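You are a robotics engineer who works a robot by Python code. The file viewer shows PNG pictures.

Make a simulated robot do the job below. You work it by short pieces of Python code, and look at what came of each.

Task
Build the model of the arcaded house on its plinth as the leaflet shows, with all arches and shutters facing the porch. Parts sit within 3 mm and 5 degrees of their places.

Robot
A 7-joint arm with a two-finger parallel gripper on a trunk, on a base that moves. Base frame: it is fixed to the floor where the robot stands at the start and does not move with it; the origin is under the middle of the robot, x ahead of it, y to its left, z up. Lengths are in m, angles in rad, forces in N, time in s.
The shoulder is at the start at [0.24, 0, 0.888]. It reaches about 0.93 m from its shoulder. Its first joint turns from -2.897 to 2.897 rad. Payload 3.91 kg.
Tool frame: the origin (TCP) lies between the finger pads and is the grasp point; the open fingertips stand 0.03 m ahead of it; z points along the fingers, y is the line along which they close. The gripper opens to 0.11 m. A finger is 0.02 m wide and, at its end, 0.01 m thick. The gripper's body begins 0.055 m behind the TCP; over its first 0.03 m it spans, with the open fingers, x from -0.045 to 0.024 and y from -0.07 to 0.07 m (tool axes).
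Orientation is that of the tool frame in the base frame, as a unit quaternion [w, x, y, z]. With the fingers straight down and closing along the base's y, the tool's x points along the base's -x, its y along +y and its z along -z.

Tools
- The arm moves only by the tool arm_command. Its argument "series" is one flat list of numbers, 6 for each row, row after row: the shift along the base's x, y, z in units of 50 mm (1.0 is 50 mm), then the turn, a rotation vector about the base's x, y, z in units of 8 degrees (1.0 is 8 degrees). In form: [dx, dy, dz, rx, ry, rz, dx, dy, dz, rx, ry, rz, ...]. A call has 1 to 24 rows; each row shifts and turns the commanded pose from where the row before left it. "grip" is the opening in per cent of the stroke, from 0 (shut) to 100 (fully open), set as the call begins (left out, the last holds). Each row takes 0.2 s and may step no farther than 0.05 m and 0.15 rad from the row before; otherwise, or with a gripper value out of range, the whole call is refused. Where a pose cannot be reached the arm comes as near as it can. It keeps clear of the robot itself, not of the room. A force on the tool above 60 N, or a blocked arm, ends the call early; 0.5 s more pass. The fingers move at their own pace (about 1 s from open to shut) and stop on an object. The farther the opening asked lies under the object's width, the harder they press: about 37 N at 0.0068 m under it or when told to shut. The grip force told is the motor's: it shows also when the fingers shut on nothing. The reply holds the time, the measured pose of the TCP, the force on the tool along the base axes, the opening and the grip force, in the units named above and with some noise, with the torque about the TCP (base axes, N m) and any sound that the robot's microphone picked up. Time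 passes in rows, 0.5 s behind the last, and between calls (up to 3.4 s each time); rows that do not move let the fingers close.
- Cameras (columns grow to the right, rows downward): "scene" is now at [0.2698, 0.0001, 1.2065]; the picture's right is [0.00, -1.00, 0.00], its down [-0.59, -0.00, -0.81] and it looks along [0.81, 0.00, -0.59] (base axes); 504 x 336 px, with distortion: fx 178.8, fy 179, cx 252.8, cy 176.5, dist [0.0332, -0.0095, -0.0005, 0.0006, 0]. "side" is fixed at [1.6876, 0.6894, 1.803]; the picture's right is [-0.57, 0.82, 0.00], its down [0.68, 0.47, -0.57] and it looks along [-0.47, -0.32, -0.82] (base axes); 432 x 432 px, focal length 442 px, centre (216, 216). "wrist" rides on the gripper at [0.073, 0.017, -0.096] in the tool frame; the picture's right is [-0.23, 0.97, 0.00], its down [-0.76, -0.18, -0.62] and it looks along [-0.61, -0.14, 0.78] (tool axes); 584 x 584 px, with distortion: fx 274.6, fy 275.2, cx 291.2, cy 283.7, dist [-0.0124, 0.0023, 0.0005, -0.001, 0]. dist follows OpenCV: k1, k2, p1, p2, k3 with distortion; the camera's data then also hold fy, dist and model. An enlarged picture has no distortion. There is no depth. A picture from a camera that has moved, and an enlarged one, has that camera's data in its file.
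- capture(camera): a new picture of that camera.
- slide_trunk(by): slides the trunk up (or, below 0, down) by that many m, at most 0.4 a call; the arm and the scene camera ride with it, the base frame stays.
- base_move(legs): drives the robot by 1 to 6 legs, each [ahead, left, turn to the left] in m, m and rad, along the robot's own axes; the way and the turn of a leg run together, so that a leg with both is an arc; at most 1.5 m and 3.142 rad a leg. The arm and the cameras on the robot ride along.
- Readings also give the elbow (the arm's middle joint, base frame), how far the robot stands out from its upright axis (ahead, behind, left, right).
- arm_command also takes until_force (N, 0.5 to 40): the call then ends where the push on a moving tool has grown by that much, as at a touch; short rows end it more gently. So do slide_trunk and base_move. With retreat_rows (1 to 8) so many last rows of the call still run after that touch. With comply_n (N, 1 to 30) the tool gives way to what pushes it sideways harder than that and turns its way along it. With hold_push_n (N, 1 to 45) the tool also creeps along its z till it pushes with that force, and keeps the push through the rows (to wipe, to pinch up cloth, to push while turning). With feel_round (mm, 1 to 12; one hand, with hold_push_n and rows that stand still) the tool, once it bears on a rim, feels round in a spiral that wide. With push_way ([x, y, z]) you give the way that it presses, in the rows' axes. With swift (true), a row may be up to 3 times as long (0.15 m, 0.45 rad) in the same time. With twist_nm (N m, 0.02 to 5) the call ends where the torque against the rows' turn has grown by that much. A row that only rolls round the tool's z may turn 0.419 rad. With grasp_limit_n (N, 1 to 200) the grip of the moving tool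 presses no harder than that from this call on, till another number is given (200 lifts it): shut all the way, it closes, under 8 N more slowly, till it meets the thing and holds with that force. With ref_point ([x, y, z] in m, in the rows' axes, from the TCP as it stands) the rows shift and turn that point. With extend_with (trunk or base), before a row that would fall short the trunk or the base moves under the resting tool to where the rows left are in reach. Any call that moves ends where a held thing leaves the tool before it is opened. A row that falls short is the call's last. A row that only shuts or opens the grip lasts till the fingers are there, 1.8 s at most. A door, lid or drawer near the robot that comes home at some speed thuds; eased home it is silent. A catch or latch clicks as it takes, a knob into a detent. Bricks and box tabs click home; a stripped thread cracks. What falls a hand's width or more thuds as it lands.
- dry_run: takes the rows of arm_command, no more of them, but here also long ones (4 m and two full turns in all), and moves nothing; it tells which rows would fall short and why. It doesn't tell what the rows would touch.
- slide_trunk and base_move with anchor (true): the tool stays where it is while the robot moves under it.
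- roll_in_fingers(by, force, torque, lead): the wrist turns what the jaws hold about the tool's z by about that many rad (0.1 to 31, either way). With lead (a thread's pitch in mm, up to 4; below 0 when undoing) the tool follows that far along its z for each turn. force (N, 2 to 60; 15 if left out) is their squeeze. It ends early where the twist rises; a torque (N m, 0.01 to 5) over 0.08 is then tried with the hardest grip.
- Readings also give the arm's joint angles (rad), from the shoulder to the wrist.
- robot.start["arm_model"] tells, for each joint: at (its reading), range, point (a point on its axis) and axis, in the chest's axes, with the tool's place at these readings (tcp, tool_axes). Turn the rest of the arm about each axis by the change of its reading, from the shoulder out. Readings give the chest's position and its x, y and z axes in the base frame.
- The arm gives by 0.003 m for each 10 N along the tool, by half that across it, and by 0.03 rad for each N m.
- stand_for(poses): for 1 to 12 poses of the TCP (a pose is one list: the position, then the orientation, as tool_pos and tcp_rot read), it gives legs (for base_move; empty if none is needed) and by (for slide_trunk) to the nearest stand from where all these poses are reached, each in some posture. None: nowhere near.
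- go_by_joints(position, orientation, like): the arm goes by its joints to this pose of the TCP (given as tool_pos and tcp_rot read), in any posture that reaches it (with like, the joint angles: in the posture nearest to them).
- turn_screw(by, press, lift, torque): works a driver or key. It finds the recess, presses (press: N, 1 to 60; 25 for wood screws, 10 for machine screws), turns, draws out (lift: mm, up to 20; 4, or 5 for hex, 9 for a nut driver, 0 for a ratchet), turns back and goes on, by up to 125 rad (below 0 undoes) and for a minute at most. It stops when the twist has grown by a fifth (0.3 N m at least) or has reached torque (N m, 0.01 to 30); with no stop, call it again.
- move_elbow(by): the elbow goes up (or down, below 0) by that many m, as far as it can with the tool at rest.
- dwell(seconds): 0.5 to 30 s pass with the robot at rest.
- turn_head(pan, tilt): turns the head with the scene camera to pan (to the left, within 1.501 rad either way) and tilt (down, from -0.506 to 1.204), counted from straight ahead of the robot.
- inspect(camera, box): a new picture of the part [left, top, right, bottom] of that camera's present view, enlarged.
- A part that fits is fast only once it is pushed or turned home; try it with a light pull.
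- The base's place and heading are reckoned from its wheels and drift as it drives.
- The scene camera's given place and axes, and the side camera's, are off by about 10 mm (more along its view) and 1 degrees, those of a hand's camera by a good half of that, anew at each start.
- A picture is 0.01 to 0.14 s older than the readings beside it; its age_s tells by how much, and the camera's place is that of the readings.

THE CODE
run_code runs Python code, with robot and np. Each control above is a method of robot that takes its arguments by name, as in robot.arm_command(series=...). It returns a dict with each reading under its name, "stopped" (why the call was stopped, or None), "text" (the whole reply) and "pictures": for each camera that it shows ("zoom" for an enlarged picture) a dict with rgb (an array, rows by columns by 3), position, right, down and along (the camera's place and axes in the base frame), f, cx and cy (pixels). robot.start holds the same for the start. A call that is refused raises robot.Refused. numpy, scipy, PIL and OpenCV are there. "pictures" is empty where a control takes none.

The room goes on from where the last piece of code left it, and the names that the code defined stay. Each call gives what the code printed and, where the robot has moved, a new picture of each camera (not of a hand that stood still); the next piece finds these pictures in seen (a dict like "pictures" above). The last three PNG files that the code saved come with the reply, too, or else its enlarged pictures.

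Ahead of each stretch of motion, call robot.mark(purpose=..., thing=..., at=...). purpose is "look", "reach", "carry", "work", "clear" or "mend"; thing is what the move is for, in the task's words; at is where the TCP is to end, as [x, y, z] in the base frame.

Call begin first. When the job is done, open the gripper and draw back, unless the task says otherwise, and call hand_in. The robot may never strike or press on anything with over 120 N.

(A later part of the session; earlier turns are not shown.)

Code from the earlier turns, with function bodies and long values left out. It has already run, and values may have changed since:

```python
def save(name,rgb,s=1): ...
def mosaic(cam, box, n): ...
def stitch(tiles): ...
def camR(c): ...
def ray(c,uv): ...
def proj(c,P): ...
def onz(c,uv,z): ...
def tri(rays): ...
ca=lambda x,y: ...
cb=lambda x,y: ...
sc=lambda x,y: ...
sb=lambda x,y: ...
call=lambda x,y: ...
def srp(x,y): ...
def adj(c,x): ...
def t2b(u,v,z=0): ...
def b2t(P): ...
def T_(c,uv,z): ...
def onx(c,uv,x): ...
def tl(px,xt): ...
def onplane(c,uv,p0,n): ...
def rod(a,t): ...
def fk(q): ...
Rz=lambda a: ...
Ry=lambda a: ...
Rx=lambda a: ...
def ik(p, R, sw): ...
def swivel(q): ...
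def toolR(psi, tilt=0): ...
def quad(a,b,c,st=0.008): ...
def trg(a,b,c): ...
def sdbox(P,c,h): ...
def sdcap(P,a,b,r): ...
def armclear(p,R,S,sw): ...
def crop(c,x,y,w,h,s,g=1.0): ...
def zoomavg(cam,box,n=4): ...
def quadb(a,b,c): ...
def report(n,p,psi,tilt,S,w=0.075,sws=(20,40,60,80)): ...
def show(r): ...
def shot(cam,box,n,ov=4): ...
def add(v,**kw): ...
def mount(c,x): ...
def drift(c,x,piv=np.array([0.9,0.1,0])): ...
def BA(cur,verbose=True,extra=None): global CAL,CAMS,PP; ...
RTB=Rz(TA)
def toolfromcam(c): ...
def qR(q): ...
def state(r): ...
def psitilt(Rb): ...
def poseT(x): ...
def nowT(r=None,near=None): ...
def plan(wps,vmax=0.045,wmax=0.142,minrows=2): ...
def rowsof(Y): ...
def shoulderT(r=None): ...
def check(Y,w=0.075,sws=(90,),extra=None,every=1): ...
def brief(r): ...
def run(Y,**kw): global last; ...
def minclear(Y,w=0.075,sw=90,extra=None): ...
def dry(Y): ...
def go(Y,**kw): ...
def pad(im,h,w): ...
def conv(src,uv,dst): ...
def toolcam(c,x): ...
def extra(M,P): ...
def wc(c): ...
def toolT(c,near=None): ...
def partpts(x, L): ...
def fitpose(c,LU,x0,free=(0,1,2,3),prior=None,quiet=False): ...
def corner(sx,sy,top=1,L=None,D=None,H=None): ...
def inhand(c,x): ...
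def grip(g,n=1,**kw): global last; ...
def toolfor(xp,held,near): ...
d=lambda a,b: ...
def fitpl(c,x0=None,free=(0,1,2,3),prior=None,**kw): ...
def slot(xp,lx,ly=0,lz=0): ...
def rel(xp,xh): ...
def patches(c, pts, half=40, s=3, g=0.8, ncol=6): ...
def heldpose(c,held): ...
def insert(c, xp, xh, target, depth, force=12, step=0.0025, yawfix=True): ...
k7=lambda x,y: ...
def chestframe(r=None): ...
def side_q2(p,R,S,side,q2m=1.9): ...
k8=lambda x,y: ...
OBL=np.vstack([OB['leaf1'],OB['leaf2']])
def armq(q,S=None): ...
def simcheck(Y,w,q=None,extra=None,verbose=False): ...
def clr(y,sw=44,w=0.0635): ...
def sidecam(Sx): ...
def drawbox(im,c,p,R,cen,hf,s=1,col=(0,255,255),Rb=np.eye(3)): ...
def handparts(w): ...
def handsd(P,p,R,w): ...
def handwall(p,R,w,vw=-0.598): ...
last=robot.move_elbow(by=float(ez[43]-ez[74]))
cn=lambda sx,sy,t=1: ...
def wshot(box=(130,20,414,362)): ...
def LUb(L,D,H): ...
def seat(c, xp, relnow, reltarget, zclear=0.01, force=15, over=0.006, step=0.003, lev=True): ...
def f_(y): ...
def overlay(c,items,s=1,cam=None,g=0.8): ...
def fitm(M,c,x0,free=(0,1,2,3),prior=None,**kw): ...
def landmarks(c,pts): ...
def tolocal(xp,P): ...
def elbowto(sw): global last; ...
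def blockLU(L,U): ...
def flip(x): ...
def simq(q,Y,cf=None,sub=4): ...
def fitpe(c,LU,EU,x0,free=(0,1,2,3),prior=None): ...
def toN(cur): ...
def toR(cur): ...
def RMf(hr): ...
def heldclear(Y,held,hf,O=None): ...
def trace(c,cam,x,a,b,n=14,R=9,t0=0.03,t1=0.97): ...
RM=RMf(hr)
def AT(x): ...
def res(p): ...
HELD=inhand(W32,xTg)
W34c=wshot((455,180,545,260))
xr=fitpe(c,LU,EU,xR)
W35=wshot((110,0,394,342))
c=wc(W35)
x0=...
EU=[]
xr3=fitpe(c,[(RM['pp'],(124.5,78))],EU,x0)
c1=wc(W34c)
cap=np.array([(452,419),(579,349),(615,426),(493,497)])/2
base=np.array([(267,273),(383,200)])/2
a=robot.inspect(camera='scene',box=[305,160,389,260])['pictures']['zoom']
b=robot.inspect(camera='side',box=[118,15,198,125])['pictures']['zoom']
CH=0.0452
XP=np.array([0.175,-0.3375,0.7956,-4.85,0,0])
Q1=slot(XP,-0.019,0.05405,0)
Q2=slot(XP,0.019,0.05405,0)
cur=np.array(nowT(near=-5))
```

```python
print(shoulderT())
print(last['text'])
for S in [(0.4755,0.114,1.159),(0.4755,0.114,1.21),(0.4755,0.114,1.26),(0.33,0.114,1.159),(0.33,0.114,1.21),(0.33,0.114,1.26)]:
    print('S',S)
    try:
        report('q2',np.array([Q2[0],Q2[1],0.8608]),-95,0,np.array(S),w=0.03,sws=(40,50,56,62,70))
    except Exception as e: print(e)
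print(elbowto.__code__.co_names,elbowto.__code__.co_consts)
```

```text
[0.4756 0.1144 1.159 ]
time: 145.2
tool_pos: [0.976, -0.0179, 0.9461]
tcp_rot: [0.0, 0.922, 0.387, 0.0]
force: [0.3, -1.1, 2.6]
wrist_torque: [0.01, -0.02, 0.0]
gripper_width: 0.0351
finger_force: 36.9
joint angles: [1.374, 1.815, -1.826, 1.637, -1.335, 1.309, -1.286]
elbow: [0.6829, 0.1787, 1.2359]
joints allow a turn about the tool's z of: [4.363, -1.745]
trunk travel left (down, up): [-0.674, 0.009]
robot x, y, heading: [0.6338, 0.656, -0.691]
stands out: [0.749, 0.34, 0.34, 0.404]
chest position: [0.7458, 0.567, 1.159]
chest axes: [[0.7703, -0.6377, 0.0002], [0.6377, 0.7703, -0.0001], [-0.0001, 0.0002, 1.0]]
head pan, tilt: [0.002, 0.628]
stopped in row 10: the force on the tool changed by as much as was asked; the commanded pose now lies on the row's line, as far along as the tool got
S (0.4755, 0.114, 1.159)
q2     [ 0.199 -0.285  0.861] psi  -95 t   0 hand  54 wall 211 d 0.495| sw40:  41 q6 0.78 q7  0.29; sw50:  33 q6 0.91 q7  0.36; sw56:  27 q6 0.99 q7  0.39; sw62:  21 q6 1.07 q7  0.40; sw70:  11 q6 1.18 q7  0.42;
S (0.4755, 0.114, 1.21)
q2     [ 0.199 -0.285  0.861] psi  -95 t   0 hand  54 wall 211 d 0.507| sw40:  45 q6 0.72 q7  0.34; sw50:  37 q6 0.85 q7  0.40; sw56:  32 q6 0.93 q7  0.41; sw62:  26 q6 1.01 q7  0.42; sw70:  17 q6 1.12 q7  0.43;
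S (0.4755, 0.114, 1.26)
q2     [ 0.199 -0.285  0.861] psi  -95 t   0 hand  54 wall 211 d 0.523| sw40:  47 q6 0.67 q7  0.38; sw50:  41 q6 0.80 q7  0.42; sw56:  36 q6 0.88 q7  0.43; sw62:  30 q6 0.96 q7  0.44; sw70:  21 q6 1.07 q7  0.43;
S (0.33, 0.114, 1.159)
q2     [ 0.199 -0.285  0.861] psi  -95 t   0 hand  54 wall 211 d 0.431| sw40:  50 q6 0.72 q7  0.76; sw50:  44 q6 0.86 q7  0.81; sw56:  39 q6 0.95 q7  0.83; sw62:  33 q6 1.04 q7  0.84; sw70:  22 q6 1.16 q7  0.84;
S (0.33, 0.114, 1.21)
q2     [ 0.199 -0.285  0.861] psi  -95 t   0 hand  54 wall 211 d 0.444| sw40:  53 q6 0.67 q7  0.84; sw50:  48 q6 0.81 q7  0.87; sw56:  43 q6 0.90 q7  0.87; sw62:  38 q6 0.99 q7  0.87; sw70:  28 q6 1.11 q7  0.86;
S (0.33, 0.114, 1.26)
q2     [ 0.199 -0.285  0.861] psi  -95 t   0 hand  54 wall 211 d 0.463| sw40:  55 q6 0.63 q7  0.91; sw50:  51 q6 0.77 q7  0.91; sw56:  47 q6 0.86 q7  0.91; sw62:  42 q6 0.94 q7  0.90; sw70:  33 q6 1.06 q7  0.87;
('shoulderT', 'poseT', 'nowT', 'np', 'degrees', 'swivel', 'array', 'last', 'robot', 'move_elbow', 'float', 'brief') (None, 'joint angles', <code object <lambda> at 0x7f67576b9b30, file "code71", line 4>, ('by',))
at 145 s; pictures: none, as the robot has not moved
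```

```python
for su in [0.30,0.32,0.34,0.36]:
    S=np.array((su,0.114,1.159)); print('S',S)
    report('c1',np.array([0.058,-0.5318,0.845]),114.5,0,S,w=0.04,sws=(40,56,70))
    report('c1h',np.array([0.058,-0.5318,0.89]),114.5,0,S,w=0.04,sws=(40,56,70))
    report('c2',np.array([0.7467,-0.3873,0.845]),-121.4,0,S,w=0.04,sws=(40,56,70))
    report('pr',np.array([0.996,-0.077,0.812]),-70,0,S,w=0.08,sws=(40,56,70))
    report('pr',np.array([0.996,-0.077,0.812]),110,0,S,w=0.08,sws=(40,56,70))
a=robot.inspect(camera='scene',box=[40,305,100,336])['pictures']['zoom']; b=robot.inspect(camera='side',box=[315,342,375,402])['pictures']['zoom']
PRa,PRb=a,b
save('a.png',a['rgb'],2); save('b.png',b['rgb'],2)
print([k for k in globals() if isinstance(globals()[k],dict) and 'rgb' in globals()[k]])
```

```text
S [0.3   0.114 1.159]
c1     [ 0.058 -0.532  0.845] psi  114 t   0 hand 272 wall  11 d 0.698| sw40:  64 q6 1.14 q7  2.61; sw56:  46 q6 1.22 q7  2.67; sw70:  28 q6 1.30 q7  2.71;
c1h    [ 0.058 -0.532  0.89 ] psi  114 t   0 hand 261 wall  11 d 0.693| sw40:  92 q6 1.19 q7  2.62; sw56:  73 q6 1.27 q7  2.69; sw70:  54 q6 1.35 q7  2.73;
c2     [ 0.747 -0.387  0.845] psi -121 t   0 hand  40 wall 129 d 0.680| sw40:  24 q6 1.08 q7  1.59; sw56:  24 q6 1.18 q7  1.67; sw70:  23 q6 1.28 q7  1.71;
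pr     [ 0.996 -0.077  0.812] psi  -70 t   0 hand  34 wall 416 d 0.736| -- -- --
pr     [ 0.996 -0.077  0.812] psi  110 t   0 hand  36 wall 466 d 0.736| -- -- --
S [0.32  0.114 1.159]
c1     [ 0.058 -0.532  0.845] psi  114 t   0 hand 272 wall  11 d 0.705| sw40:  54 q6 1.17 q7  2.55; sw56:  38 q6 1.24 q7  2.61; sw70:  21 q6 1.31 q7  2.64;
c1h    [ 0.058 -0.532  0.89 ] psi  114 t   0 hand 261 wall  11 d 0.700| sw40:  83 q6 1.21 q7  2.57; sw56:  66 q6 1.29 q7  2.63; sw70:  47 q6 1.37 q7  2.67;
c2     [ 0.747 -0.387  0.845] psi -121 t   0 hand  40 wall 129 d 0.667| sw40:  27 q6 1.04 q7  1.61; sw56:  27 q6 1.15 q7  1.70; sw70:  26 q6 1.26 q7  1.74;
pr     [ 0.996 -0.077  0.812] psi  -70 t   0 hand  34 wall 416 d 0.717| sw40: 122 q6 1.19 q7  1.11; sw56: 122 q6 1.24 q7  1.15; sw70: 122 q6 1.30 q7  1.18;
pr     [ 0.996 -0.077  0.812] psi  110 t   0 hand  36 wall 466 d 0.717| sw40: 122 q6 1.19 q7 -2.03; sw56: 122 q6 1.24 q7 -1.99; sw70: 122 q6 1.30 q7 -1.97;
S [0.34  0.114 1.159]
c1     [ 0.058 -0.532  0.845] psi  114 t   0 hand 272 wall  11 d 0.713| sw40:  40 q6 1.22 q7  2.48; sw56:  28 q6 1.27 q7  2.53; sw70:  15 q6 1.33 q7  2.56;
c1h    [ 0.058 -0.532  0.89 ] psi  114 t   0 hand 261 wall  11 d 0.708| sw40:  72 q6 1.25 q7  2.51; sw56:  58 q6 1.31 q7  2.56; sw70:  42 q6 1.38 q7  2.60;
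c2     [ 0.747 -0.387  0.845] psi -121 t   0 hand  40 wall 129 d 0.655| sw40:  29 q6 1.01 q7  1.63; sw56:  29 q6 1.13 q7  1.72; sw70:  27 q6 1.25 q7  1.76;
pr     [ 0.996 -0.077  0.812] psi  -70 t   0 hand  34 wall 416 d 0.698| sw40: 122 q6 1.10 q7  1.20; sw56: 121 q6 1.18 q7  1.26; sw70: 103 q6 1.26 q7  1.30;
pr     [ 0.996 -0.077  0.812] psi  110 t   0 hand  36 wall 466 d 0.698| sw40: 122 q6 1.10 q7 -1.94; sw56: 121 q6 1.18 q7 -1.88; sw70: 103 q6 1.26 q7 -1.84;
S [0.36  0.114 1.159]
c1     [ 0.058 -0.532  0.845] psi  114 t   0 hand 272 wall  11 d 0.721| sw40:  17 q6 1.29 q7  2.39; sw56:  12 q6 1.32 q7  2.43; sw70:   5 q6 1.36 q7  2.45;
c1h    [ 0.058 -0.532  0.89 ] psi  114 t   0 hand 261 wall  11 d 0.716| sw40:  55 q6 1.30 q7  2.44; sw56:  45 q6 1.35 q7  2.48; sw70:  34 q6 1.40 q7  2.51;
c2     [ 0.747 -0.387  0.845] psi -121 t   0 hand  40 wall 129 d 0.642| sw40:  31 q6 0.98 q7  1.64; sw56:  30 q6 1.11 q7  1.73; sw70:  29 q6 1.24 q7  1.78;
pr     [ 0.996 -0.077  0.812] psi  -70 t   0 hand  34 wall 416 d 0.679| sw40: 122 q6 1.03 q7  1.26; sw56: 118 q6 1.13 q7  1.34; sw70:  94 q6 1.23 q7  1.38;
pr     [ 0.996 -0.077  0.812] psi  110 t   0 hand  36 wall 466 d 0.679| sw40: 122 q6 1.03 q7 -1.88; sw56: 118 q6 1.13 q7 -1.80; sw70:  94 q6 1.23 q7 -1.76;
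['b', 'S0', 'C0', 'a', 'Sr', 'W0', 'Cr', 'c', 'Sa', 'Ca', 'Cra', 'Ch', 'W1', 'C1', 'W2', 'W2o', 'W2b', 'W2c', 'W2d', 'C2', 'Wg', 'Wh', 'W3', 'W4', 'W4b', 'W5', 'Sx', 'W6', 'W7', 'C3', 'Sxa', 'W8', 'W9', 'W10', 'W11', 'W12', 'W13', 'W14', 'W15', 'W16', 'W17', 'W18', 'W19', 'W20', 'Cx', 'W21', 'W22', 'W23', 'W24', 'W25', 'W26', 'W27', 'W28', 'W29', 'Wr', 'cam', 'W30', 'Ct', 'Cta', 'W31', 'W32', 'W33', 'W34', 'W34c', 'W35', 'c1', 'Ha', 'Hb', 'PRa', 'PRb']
at 145 s; pictures: a.png, b.png
```

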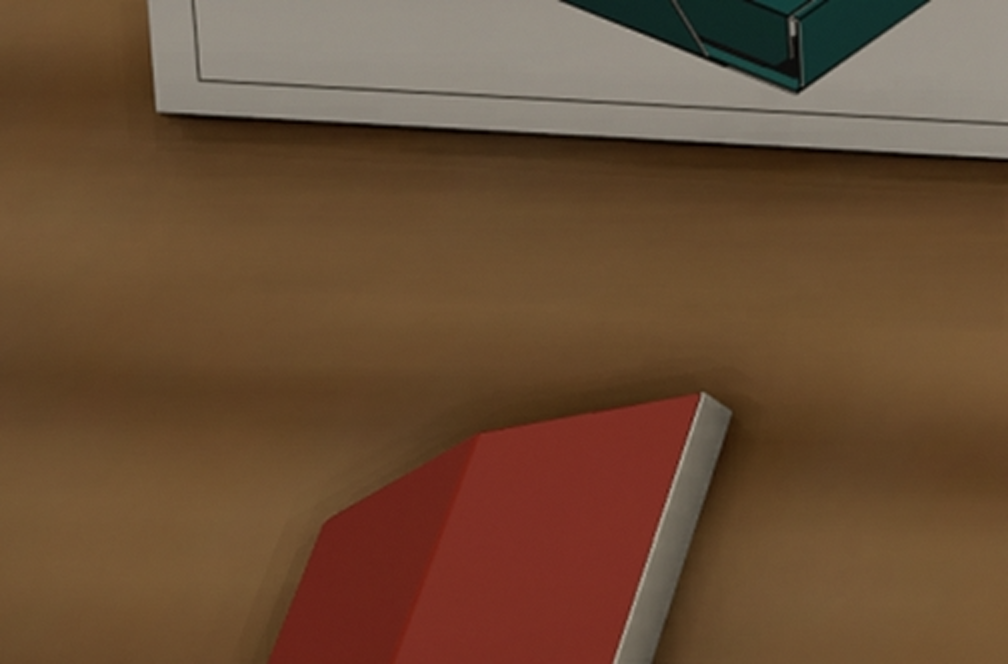

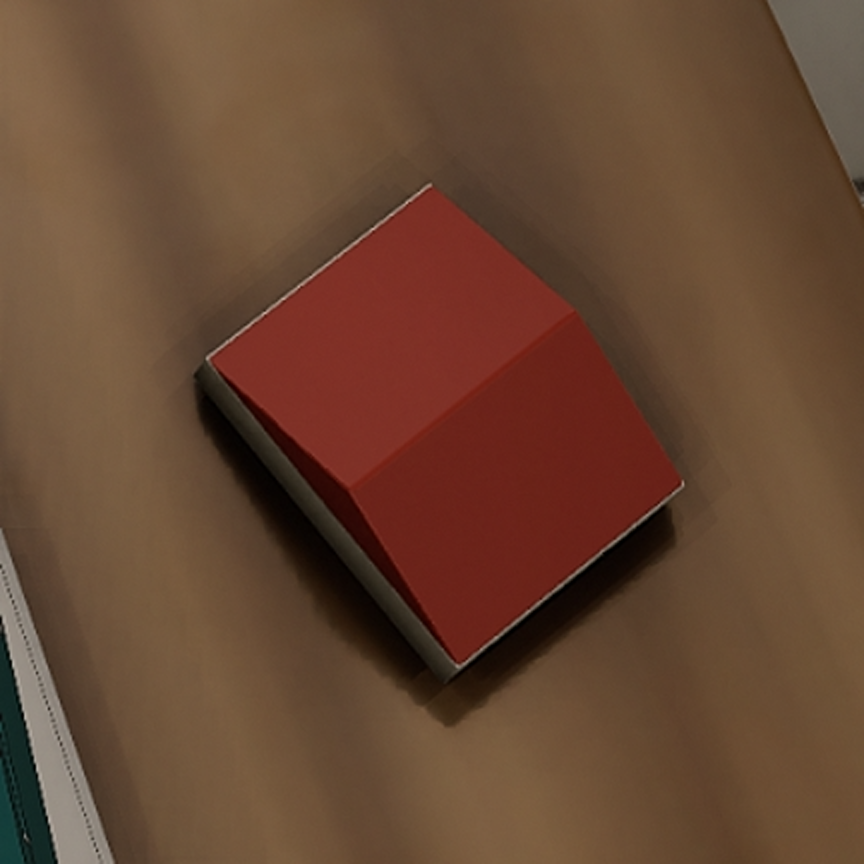

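```python
robot.mark(purpose='clear',thing='turret',at=AT([cur[0],cur[1],0.985]))
grip(42)
cur=np.array(nowT(near=-5)); cur[4:]=0; psi=-121.4
wps=[cur[:5],[cur[0],cur[1],0.985,cur[3],0],[0.33,-0.365,1.0,cur[3]+(psi-cur[3])*0.25,0],[0.62,-0.40,0.95,cur[3]+(psi-cur[3])*0.85,0],[0.7467,-0.3873,0.878,psi,0]]
Y=plan(wps); qq,o=simcheck(Y,0.046); print(Y[:5].round(3))
W36=wshot((110,0,394,342)); save('w36.png',W36['rgb'])
```

```text
stopped: None | t 145.9 T [ 0.1776 -0.3402  0.9453 -4.2907  0.      0.    ] F [0.6, -0.1, 0.0] tq [0.0, 0.0, 0.02] w 0.0457 0.1 
 q [ 1.374  1.813 -1.827  1.637 -1.337  1.309 -1.286] sw 70 shoulder [0.4755 0.1144 1.1591]
  > mean force: [0.28, -0.33, 1.85]
  > joints allow a turn about the tool's z of: [4.363, -1.745]
rows 18 min hand 47 wall 97 arm 46 sw 67..70 end 67 limit 0.25 q end [ 0.2   1.74 -1.96  1.5  -1.36  1.2   1.78]
[[  0.178  -0.34    0.945  -4.291   0.      0.   ]
 [  0.178  -0.34    0.975  -4.291   0.      0.   ]
 [  0.208  -0.345   0.994  -9.972   0.      0.   ]
 [  0.25   -0.352   0.997 -17.75    0.      0.   ]
 [  0.29   -0.359   0.999 -25.527   0.      0.   ]]
at 146 s; pictures: scene, wrist, side, w36.png
```

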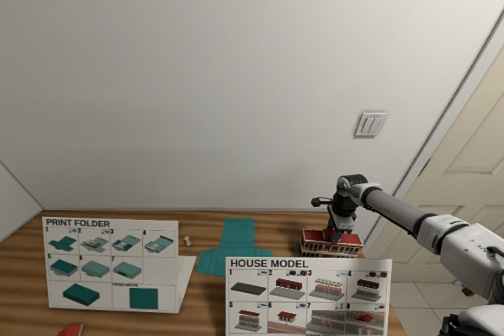

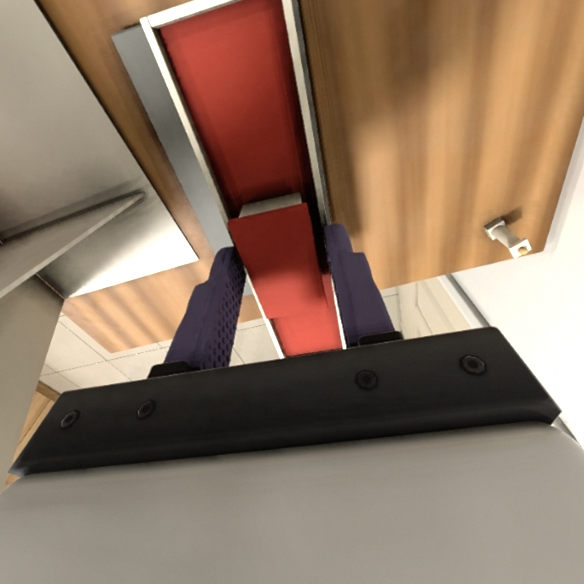

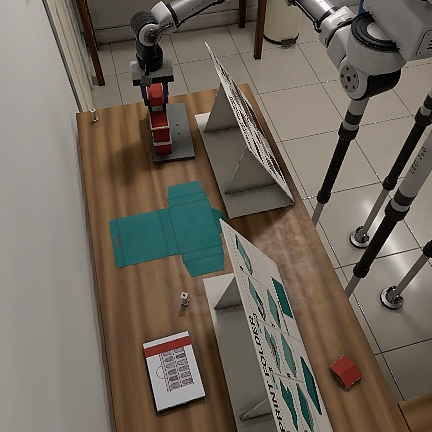

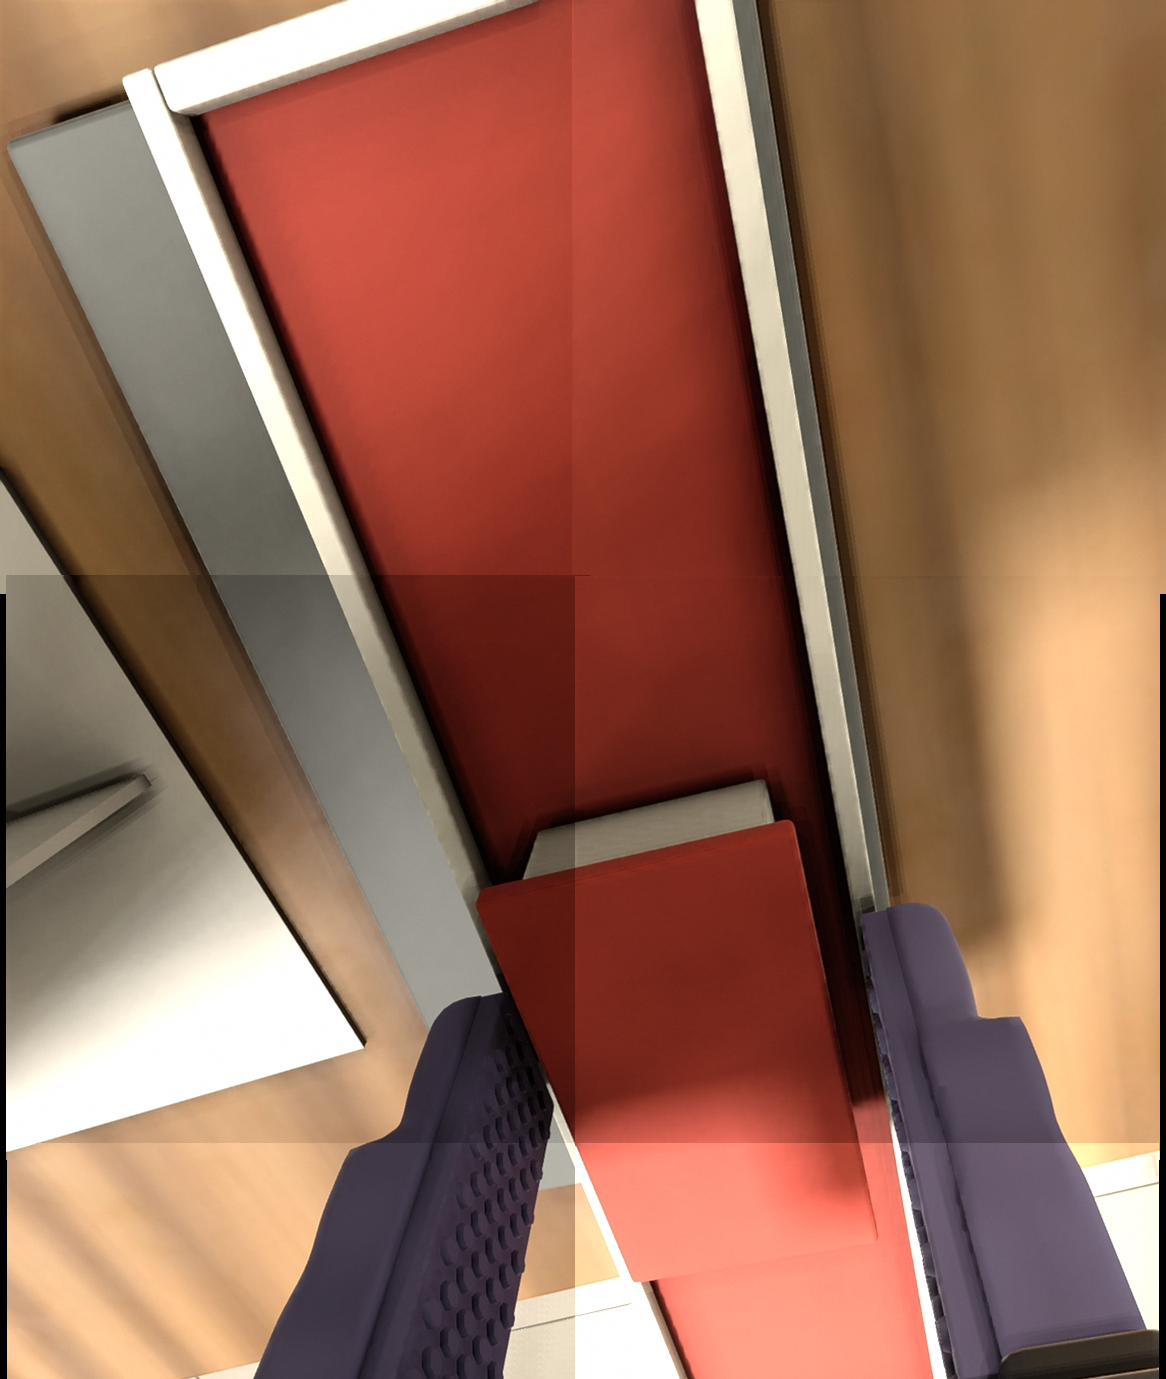

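```python
wps=[cur[:5],[cur[0],cur[1],0.992,cur[3],0],[0.33,-0.365,1.003,cur[3]+(psi-cur[3])*0.25,0],[0.62,-0.40,0.95,cur[3]+(psi-cur[3])*0.85,0],[0.7467,-0.3873,0.878,psi,0]]
Y=plan(wps); qq,o=simcheck(Y,0.046); print(Y[:4].round(3))
robot.mark(purpose='reach',thing='column',at=AT([0.7467,-0.3873,0.847]))
go(Y)
W37=wshot(); save('w37.png',W37['rgb']); print(toolT(W37,-121))
```

```text
rows 18 min hand 47 wall 97 arm 46 sw 67..70 end 67 limit 0.24 q end [ 0.2   1.74 -1.96  1.5  -1.36  1.2   1.78]
[[  0.178  -0.34    0.945  -4.291   0.      0.   ]
 [  0.178  -0.34    0.976  -4.291   0.      0.   ]
 [  0.203  -0.345   0.998  -8.964   0.      0.   ]
 [  0.245  -0.352   1.001 -16.806   0.      0.   ]]
stopped: None | t 150.0 T [   0.7454   -0.3849    0.8781 -121.6917   -0.2783    0.2017] F [-0.3, -0.5, 0.2] tq [-0.02, 0.03, 0.0] w 0.0457 0.0 
 q [ 0.194  1.768 -1.995  1.508 -1.335  1.168  1.787] sw 64 shoulder [0.4744 0.1141 1.1588]
  > joints allow a turn about the tool's z of: [1.222, -4.712]
[   0.7453   -0.3846    0.8775 -121.4993   -0.2523    0.1691]
at 150 s; pictures: scene, wrist, side, w37.png
```

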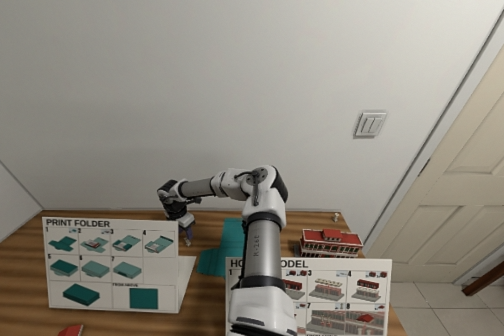

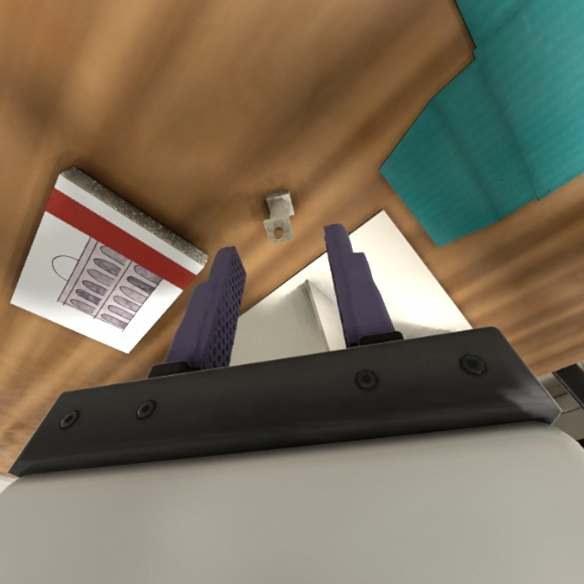

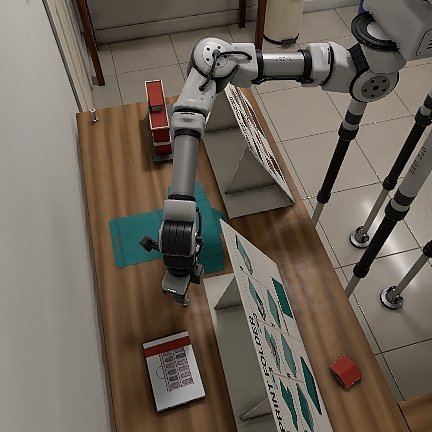

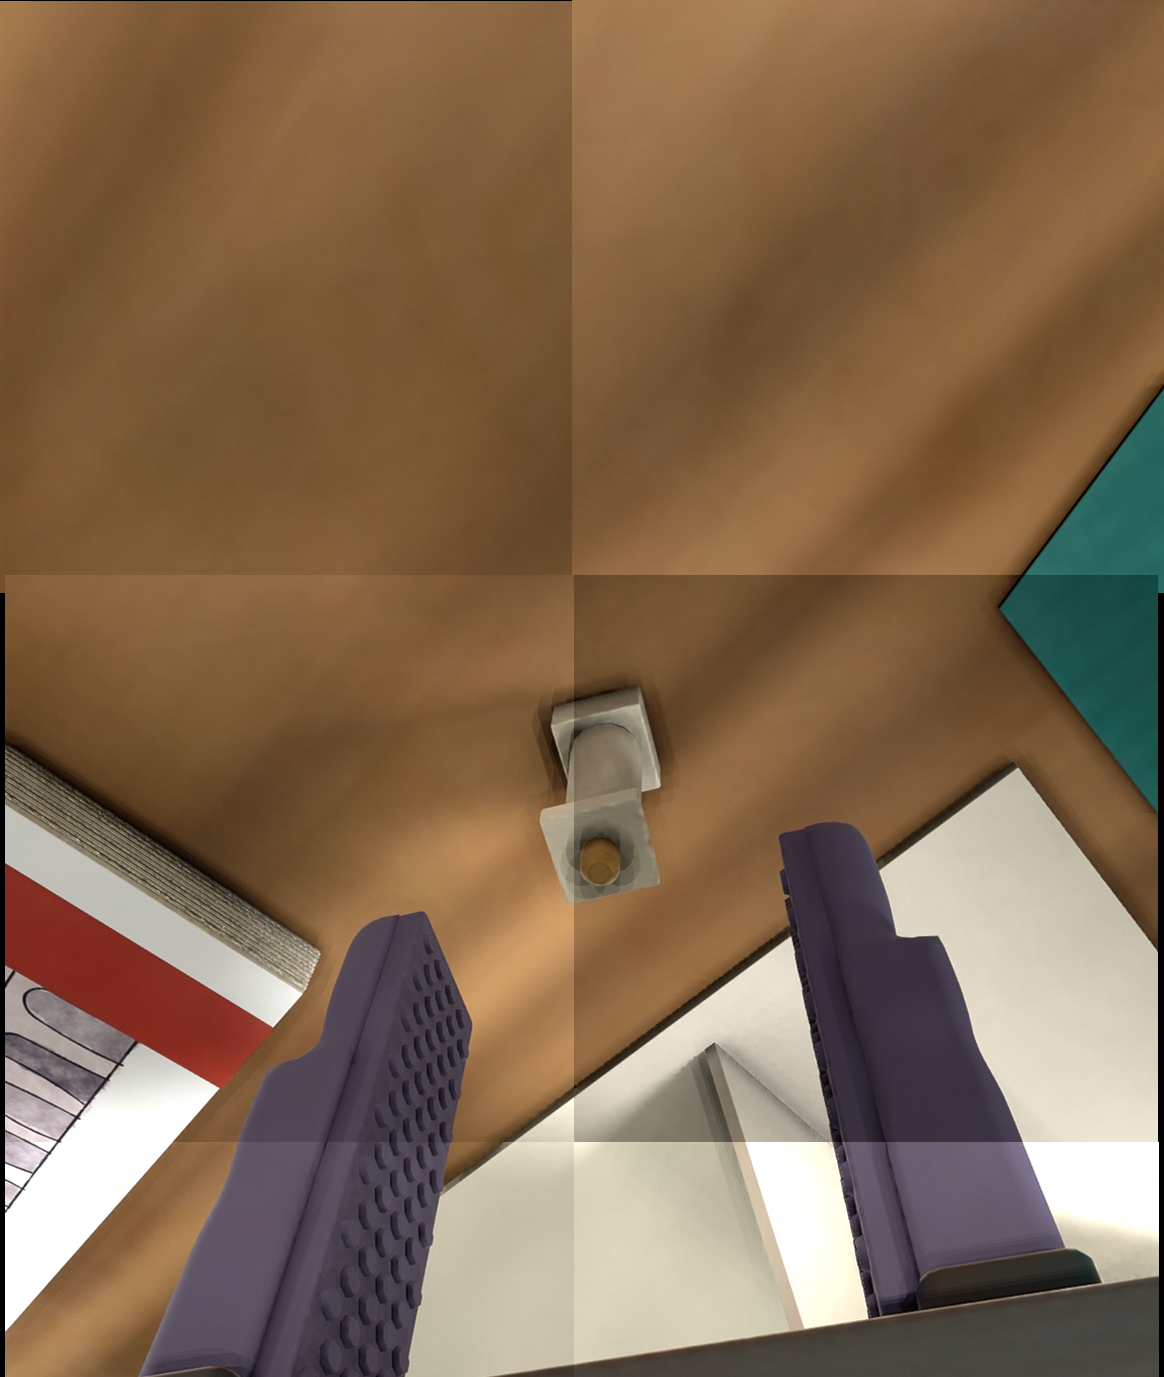

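```python
W38=wshot((235,175,325,265)); save('w38.png',W38['rgb'],2); print(W38['rgb'].shape)
def colM(yaw_flip=False):
    a,b=0.0075,0.008
    return {'cpp':(a,a,CH),'cpm':(a,-a,CH),'cmp':(-a,a,CH),'cmm':(-a,-a,CH),'bpp':(b,b,0),'bpm':(b,-b,0),'tpp':(b,b,0.008),'tpm':(b,-b,0.008),'tmm':(-b,-b,0.008),'tmp':(-b,b,0.008),'peg':(0,0,CH+0.007)}
CM=colM()
x0=np.array([0.7467,-0.3873,0.7795,-121.4,0,0])
print({k:(2*proj(wc(W38),partpts(x0,np.array([CM[k]])))[0]).round(0) for k in CM})
```

```text
(365, 584, 3)
{'cpp': array([225., 375.]), 'cpm': array([422., 330.]), 'cmp': array([282., 547.]), 'cmm': array([470., 506.]), 'bpp': array([256., 145.]), 'bpm': array([429., 103.]), 'tpp': array([250., 179.]), 'tpm': array([429., 136.]), 'tmm': array([471., 306.]), 'tmp': array([301., 345.]), 'peg': array([347., 487.])}
at 150 s; pictures: w38.png
```

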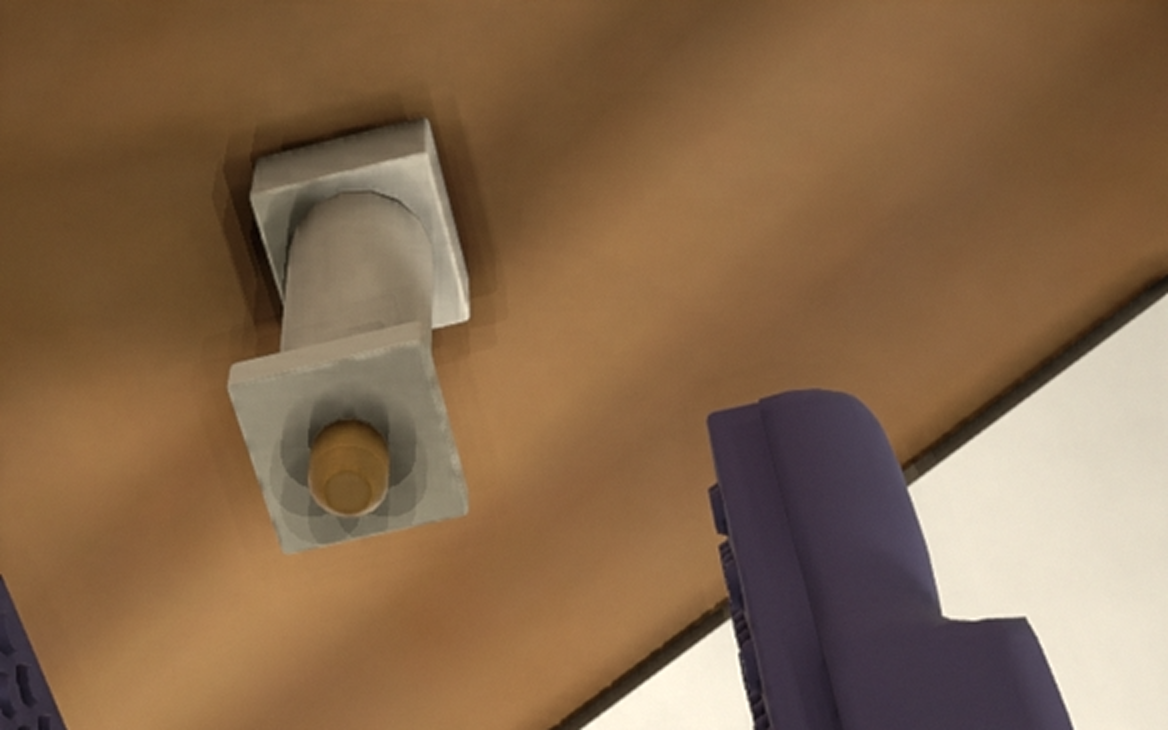

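```python
h2=lambda **k:{n:(v[0]/2,v[1]/2) for n,v in k.items()}
xc=fitm(CM,W38,x0,free=(0,1,3),**h2(cpp=(226,387),cpm=(422,342),cmp=(283,555),cmm=(470,514),bpp=(255,159),bpm=(429,117),tpp=(249,194),tpm=(429,151),tmm=(471,320),peg=(348,493)))
print(xc, toolT(W38,-121), nowT(near=-121))
cur=np.array(toolT(W38,-121)); 
tgt=[xc[0],xc[1],0.7795+CH+0.022,xc[3],0,0]
Y=plan([cur,[tgt[0],tgt[1],0.862,tgt[3],0,0],tgt],vmax=0.02); print(Y.round(4))
qq,o=simcheck(Y,0.046)
```

```text
fit [   0.7474   -0.3866    0.7795 -121.2162    0.        0.    ] res [-0.1  0.3 -0.1  0.2  0.1  1.6 -0.3  1.9  0.7 -1.2 -0.2 -1.3  0.8 -1.7 -0.4 -1.8  0.1 -1.8 -0.4  3.3]
[   0.7474   -0.3866    0.7795 -121.2162    0.        0.    ] [   0.7453   -0.3846    0.8775 -121.4993   -0.2523    0.1691] [   0.7454   -0.3849    0.8781 -121.6917   -0.2783    0.2017]
[[   0.7453   -0.3846    0.8775 -121.4993   -0.2523    0.1691]
 [   0.747    -0.3862    0.8679 -121.2691   -0.0472    0.0316]
 [   0.7474   -0.3866    0.8538 -121.2162    0.        0.    ]
 [   0.7474   -0.3866    0.8467 -121.2162    0.        0.    ]]
rows 3 min hand 40 wall 130 arm 33 sw 64..65 end 65 limit 0.40 q end [ 0.17  1.72 -2.03  1.47 -1.36  1.14  1.77]
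at 150 s; pictures: none, as the robot has not moved
```

```python
go(Y)
grip(0)
W39=wshot((235,195,335,295)); save('w39.png',W39['rgb'],2); print(toolT(W39,-121))
print({k:(2*proj(wc(W39),partpts(xc,np.array([CM[k]])))[0]).round(0) for k in CM})
```

```text
stopped: None | t 151.1 T [   0.7476   -0.3877    0.8474 -121.1185    0.0404    0.2529] F [0.0, -0.4, -0.3] tq [0.02, 0.02, 0.01] w 0.0457 0.0 
 q [ 0.173  1.717 -2.025  1.473 -1.365  1.134  1.773] sw 65 shoulder [0.4746 0.1141 1.1588]
  > joints allow a turn about the tool's z of: [1.222, -4.712]
stopped: None | t 152.1 T [   0.7473   -0.3877    0.847  -121.1185    0.0404    0.2529] F [-0.2, -0.5, 0.4] tq [-0.03, 0.02, 0.0] w 0.0138 36.9 
 q [ 0.173  1.717 -2.026  1.473 -1.365  1.134  1.773] sw 65 shoulder [0.4746 0.1141 1.1588]
  > mean force: [-0.04, -0.29, -0.03]
  > joints allow a turn about the tool's z of: [1.222, -4.712]
[   0.7483   -0.3867    0.8468 -120.8491   -0.0458    0.3786]
{'cpp': array([248., 437.]), 'cpm': array([481., 390.]), 'cmp': array([311., 623.]), 'cmm': array([530., 582.]), 'bpp': array([280., 128.]), 'bpm': array([478.,  84.]), 'tpp': array([274., 172.]), 'tpm': array([479., 127.]), 'tmm': array([523., 312.]), 'tmp': array([329., 353.]), 'peg': array([391., 574.])}
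at 152 s; pictures: scene, wrist, side, w39.png
```

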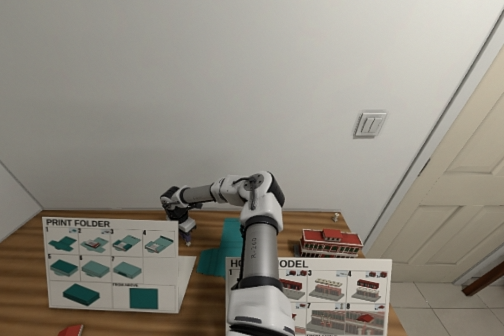

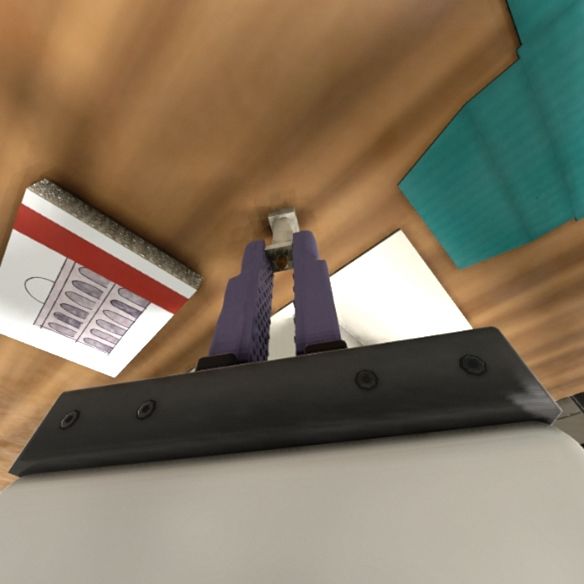

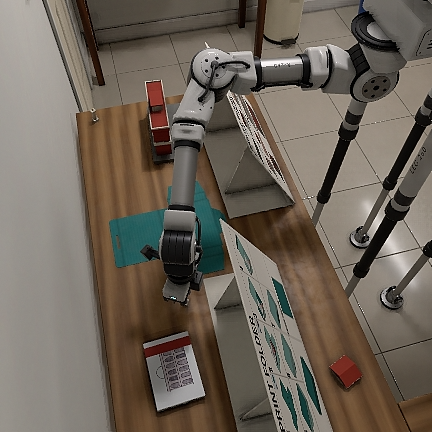

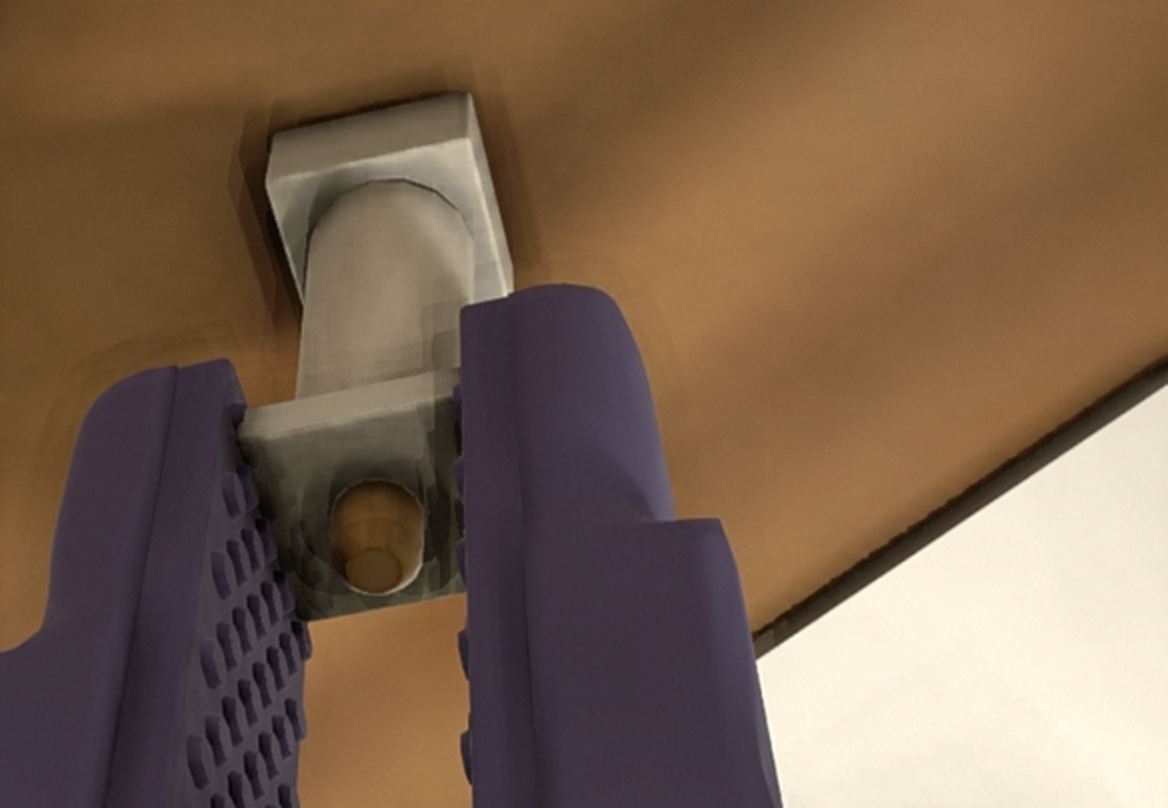

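```python
def simS(Y,w,du,q=None,verbose=False):
    # as simcheck, but with the base shifted by du along u
    global OBL
    O0=OBL; OBL=O0-np.array([du,0,0]); Ys=np.array(Y).copy(); Ys[:,0]-=du
    try: return simcheck(Ys,w,q=q,verbose=verbose)
    finally: OBL=O0
print(OBL.shape, OBL.min(0), OBL.max(0))
cur=np.array(toolT(W39,-121))[:5]; cur[4]=0
ZC=0.7956+CH+0.022
for du in [-0.145,-0.175]:
    print('du',du)
    H2=slot(XP,0.019,0.072,0); H1=slot(XP,-0.019,0.072,0)
    Y=plan([cur,[cur[0],cur[1],0.875,cur[3],0],[0.64,-0.385,0.94,-113,0],[0.47,-0.30,0.948,-100,0],[H2[0]-du,H2[1],0.945,-95,0]]); qq,o=simcheck(Y,0.015)
    Y2=plan([[H2[0],H2[1],0.945,-95,0],[Q2[0],Q2[1],0.885,-95,0],[Q2[0],Q2[1],ZC,-95,0]]); qq,o=simS(Y2,0.015,du,q=qq[-1])
    Y3=plan([Y2[-1][:5],[Q2[0],Q2[1],0.90,-95,0],[Q2[0],Q2[1],0.975,-95,0],[0.16,-0.38,0.99,-150,0],[0.09,-0.48,0.94,-225,0],[0.058,-0.5318,0.88,-245.5,0]]); qq,o=simS(Y3,0.03,du,q=qq[-1])
    Y4=plan([Y3[-1][:5],[0.058,-0.5318,0.8467,-245.5,0]]); qq,o=simS(Y4,0.03,du,q=qq[-1])
    Y5=plan([Y4[-1][:5],[0.058,-0.5318,0.88,-245.5,0],[0.09,-0.48,0.98,-225,0],[0.14,-0.36,1.02,-150,0],[H1[0],H1[1],0.99,-100,0],[H1[0],H1[1],0.945,-95,0]]); qq,o=simS(Y5,0.015,du,q=qq[-1])
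    Y6=plan([Y5[-1][:5],[Q1[0],Q1[1],0.885,-95,0],[Q1[0],Q1[1],ZC,-95,0]]); qq,o=simS(Y6,0.015,du,q=qq[-1])
```

```text
(5764, 3) [ 0.117 -0.324  0.779] [ 1.12  -0.025  1.046]
du -0.145
rows 12 min hand 40 wall 124 arm 33 sw 64..69 end 69 limit 0.25 q end [ 1.38  1.88 -1.77  2.15 -1.41  1.24  0.81]
rows 3 min hand 43 wall 211 arm 24 sw 69..70 end 70 limit 0.29 q end [ 1.28  1.75 -1.94  2.06 -1.58  1.16  0.84]
rows 22 min hand 55 wall 11 arm 24 sw 66..71 end 66 limit 0.26 q end [ 0.7   1.6  -2.    0.63 -1.21  1.34  2.61]
rows 2 min hand 263 wall 11 arm 22 sw 66..66 end 66 limit 0.39 q end [ 0.67  1.54 -2.01  0.58 -1.21  1.31  2.59]
rows 21 min hand 39 wall 11 arm 22 sw 65..78 end 78 limit 0.27 q end [ 1.47  1.75 -1.7   2.11 -1.48  1.37  0.72]
rows 3 min hand 40 wall 214 arm 10 sw 78..78 end 78 limit 0.41 q end [ 1.39  1.64 -1.86  2.02 -1.64  1.28  0.73]
du -0.175
rows 11 min hand 40 wall 123 arm 33 sw 64..69 end 69 limit 0.25 q end [ 1.32  1.88 -1.77  2.18 -1.42  1.24  0.9 ]
rows 3 min hand 43 wall 211 arm 28 sw 69..70 end 70 limit 0.28 q end [ 1.23  1.76 -1.94  2.09 -1.59  1.16  0.92]
rows 22 min hand 55 wall 11 arm 28 sw 65..71 end 65 limit 0.26 q end [ 0.71  1.63 -2.02  0.76 -1.2   1.31  2.71]
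rows 2 min hand 263 wall 11 arm 36 sw 64..65 end 64 limit 0.29 q end [ 0.69  1.58 -2.05  0.71 -1.19  1.27  2.69]
rows 21 min hand 39 wall 11 arm 36 sw 61..78 end 78 limit 0.24 q end [ 1.42  1.75 -1.69  2.15 -1.49  1.37  0.81]
rows 3 min hand 40 wall 214 arm 14 sw 78..78 end 78 limit 0.41 q end [ 1.34  1.64 -1.86  2.06 -1.65  1.28  0.81]
at 152 s; pictures: none, as the robot has not moved
```

```python
du=-0.148
Y=plan([cur,[cur[0],cur[1],0.875,cur[3],0],[0.64,-0.385,0.94,-113,0],[0.47,-0.30,0.948,-100,0],[H2[0]-du,H2[1],0.945,-95,0]]); qq,o=simcheck(Y,0.015)
robot.mark(purpose='carry',thing='column',at=AT([Q2[0],Q2[1],ZC]))
go(Y)
import math
hd=last['robot x, y, heading'] if 'robot x, y, heading' in last else None
print([k for k in last if k not in('text','pictures')])
print('u axis in base',RTB[:,0], math.atan2(-RTB[1,1],-RTB[0,1]))
```

```text
rows 12 min hand 40 wall 124 arm 33 sw 64..69 end 69 limit 0.25 q end [ 1.37  1.88 -1.77  2.15 -1.41  1.24  0.82]
stopped: None | t 155.0 T [  0.3476  -0.2687   0.9447 -95.6253   0.0446   0.1056] F [-0.5, 0.3, -0.3] tq [-0.01, -0.01, 0.02] w 0.0138 37.4 
 q [ 1.372  1.871 -1.768  2.149 -1.414  1.244  0.827] sw 70 shoulder [0.4746 0.1149 1.16  ]
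  > joints allow a turn about the tool's z of: [2.094, -3.84]
['stopped', 'time', 'tool_pos', 'tcp_rot', 'force', 'wrist_torque', 'gripper_width', 'finger_force', 'joint angles', 'elbow', "joints allow a turn about the tool's z of", 'trunk travel left (down, up)', 'robot x, y, heading', 'stands out', 'chest position', 'chest axes', 'head pan, tilt']
u axis in base [0.6451 0.7641 0.    ] -0.7010963267948966
at 155 s; pictures: scene, wrist, side
```

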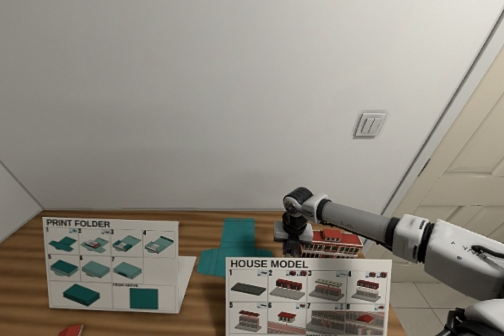

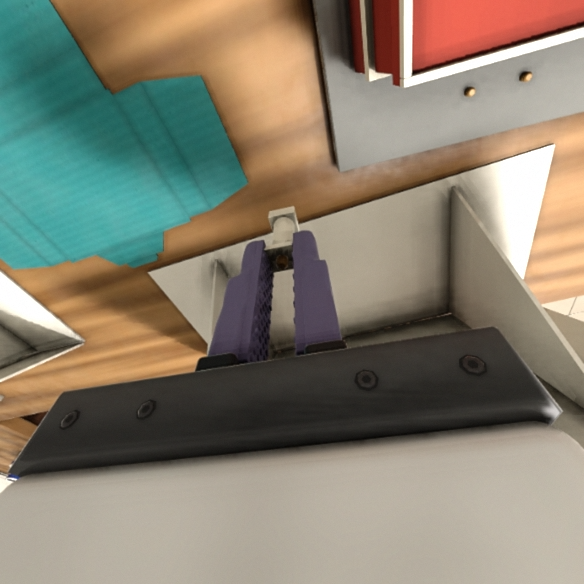

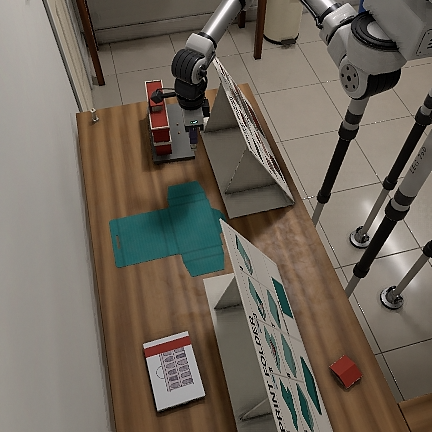

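```python
r=robot.base_move(legs=[[-0.0015,du,0.0]]); last=r; brief(r)
print(r['robot x, y, heading'], shoulderT())
W40=wshot((150,0,434,300)); save('w40.png',W40['rgb']); print(toolT(W40,-95))
```

```text
stopped: None | t 156.7 T [  0.2012  -0.2699   0.9446 -95.5195   0.089    0.2113] F [0.5, -0.8, -0.2] tq [0.0, -0.04, -0.04] w 0.0138 37.0 
 q [ 1.372  1.871 -1.768  2.149 -1.414  1.244  0.829] sw 70 shoulder [0.3263 0.1139 1.16  ]
[0.5415, 0.543, -0.69] [0.3263 0.1139 1.16  ]
[  0.1996  -0.2698   0.9437 -95.4166   0.102    0.231 ]
at 157 s; pictures: scene, wrist, side, w40.png
```

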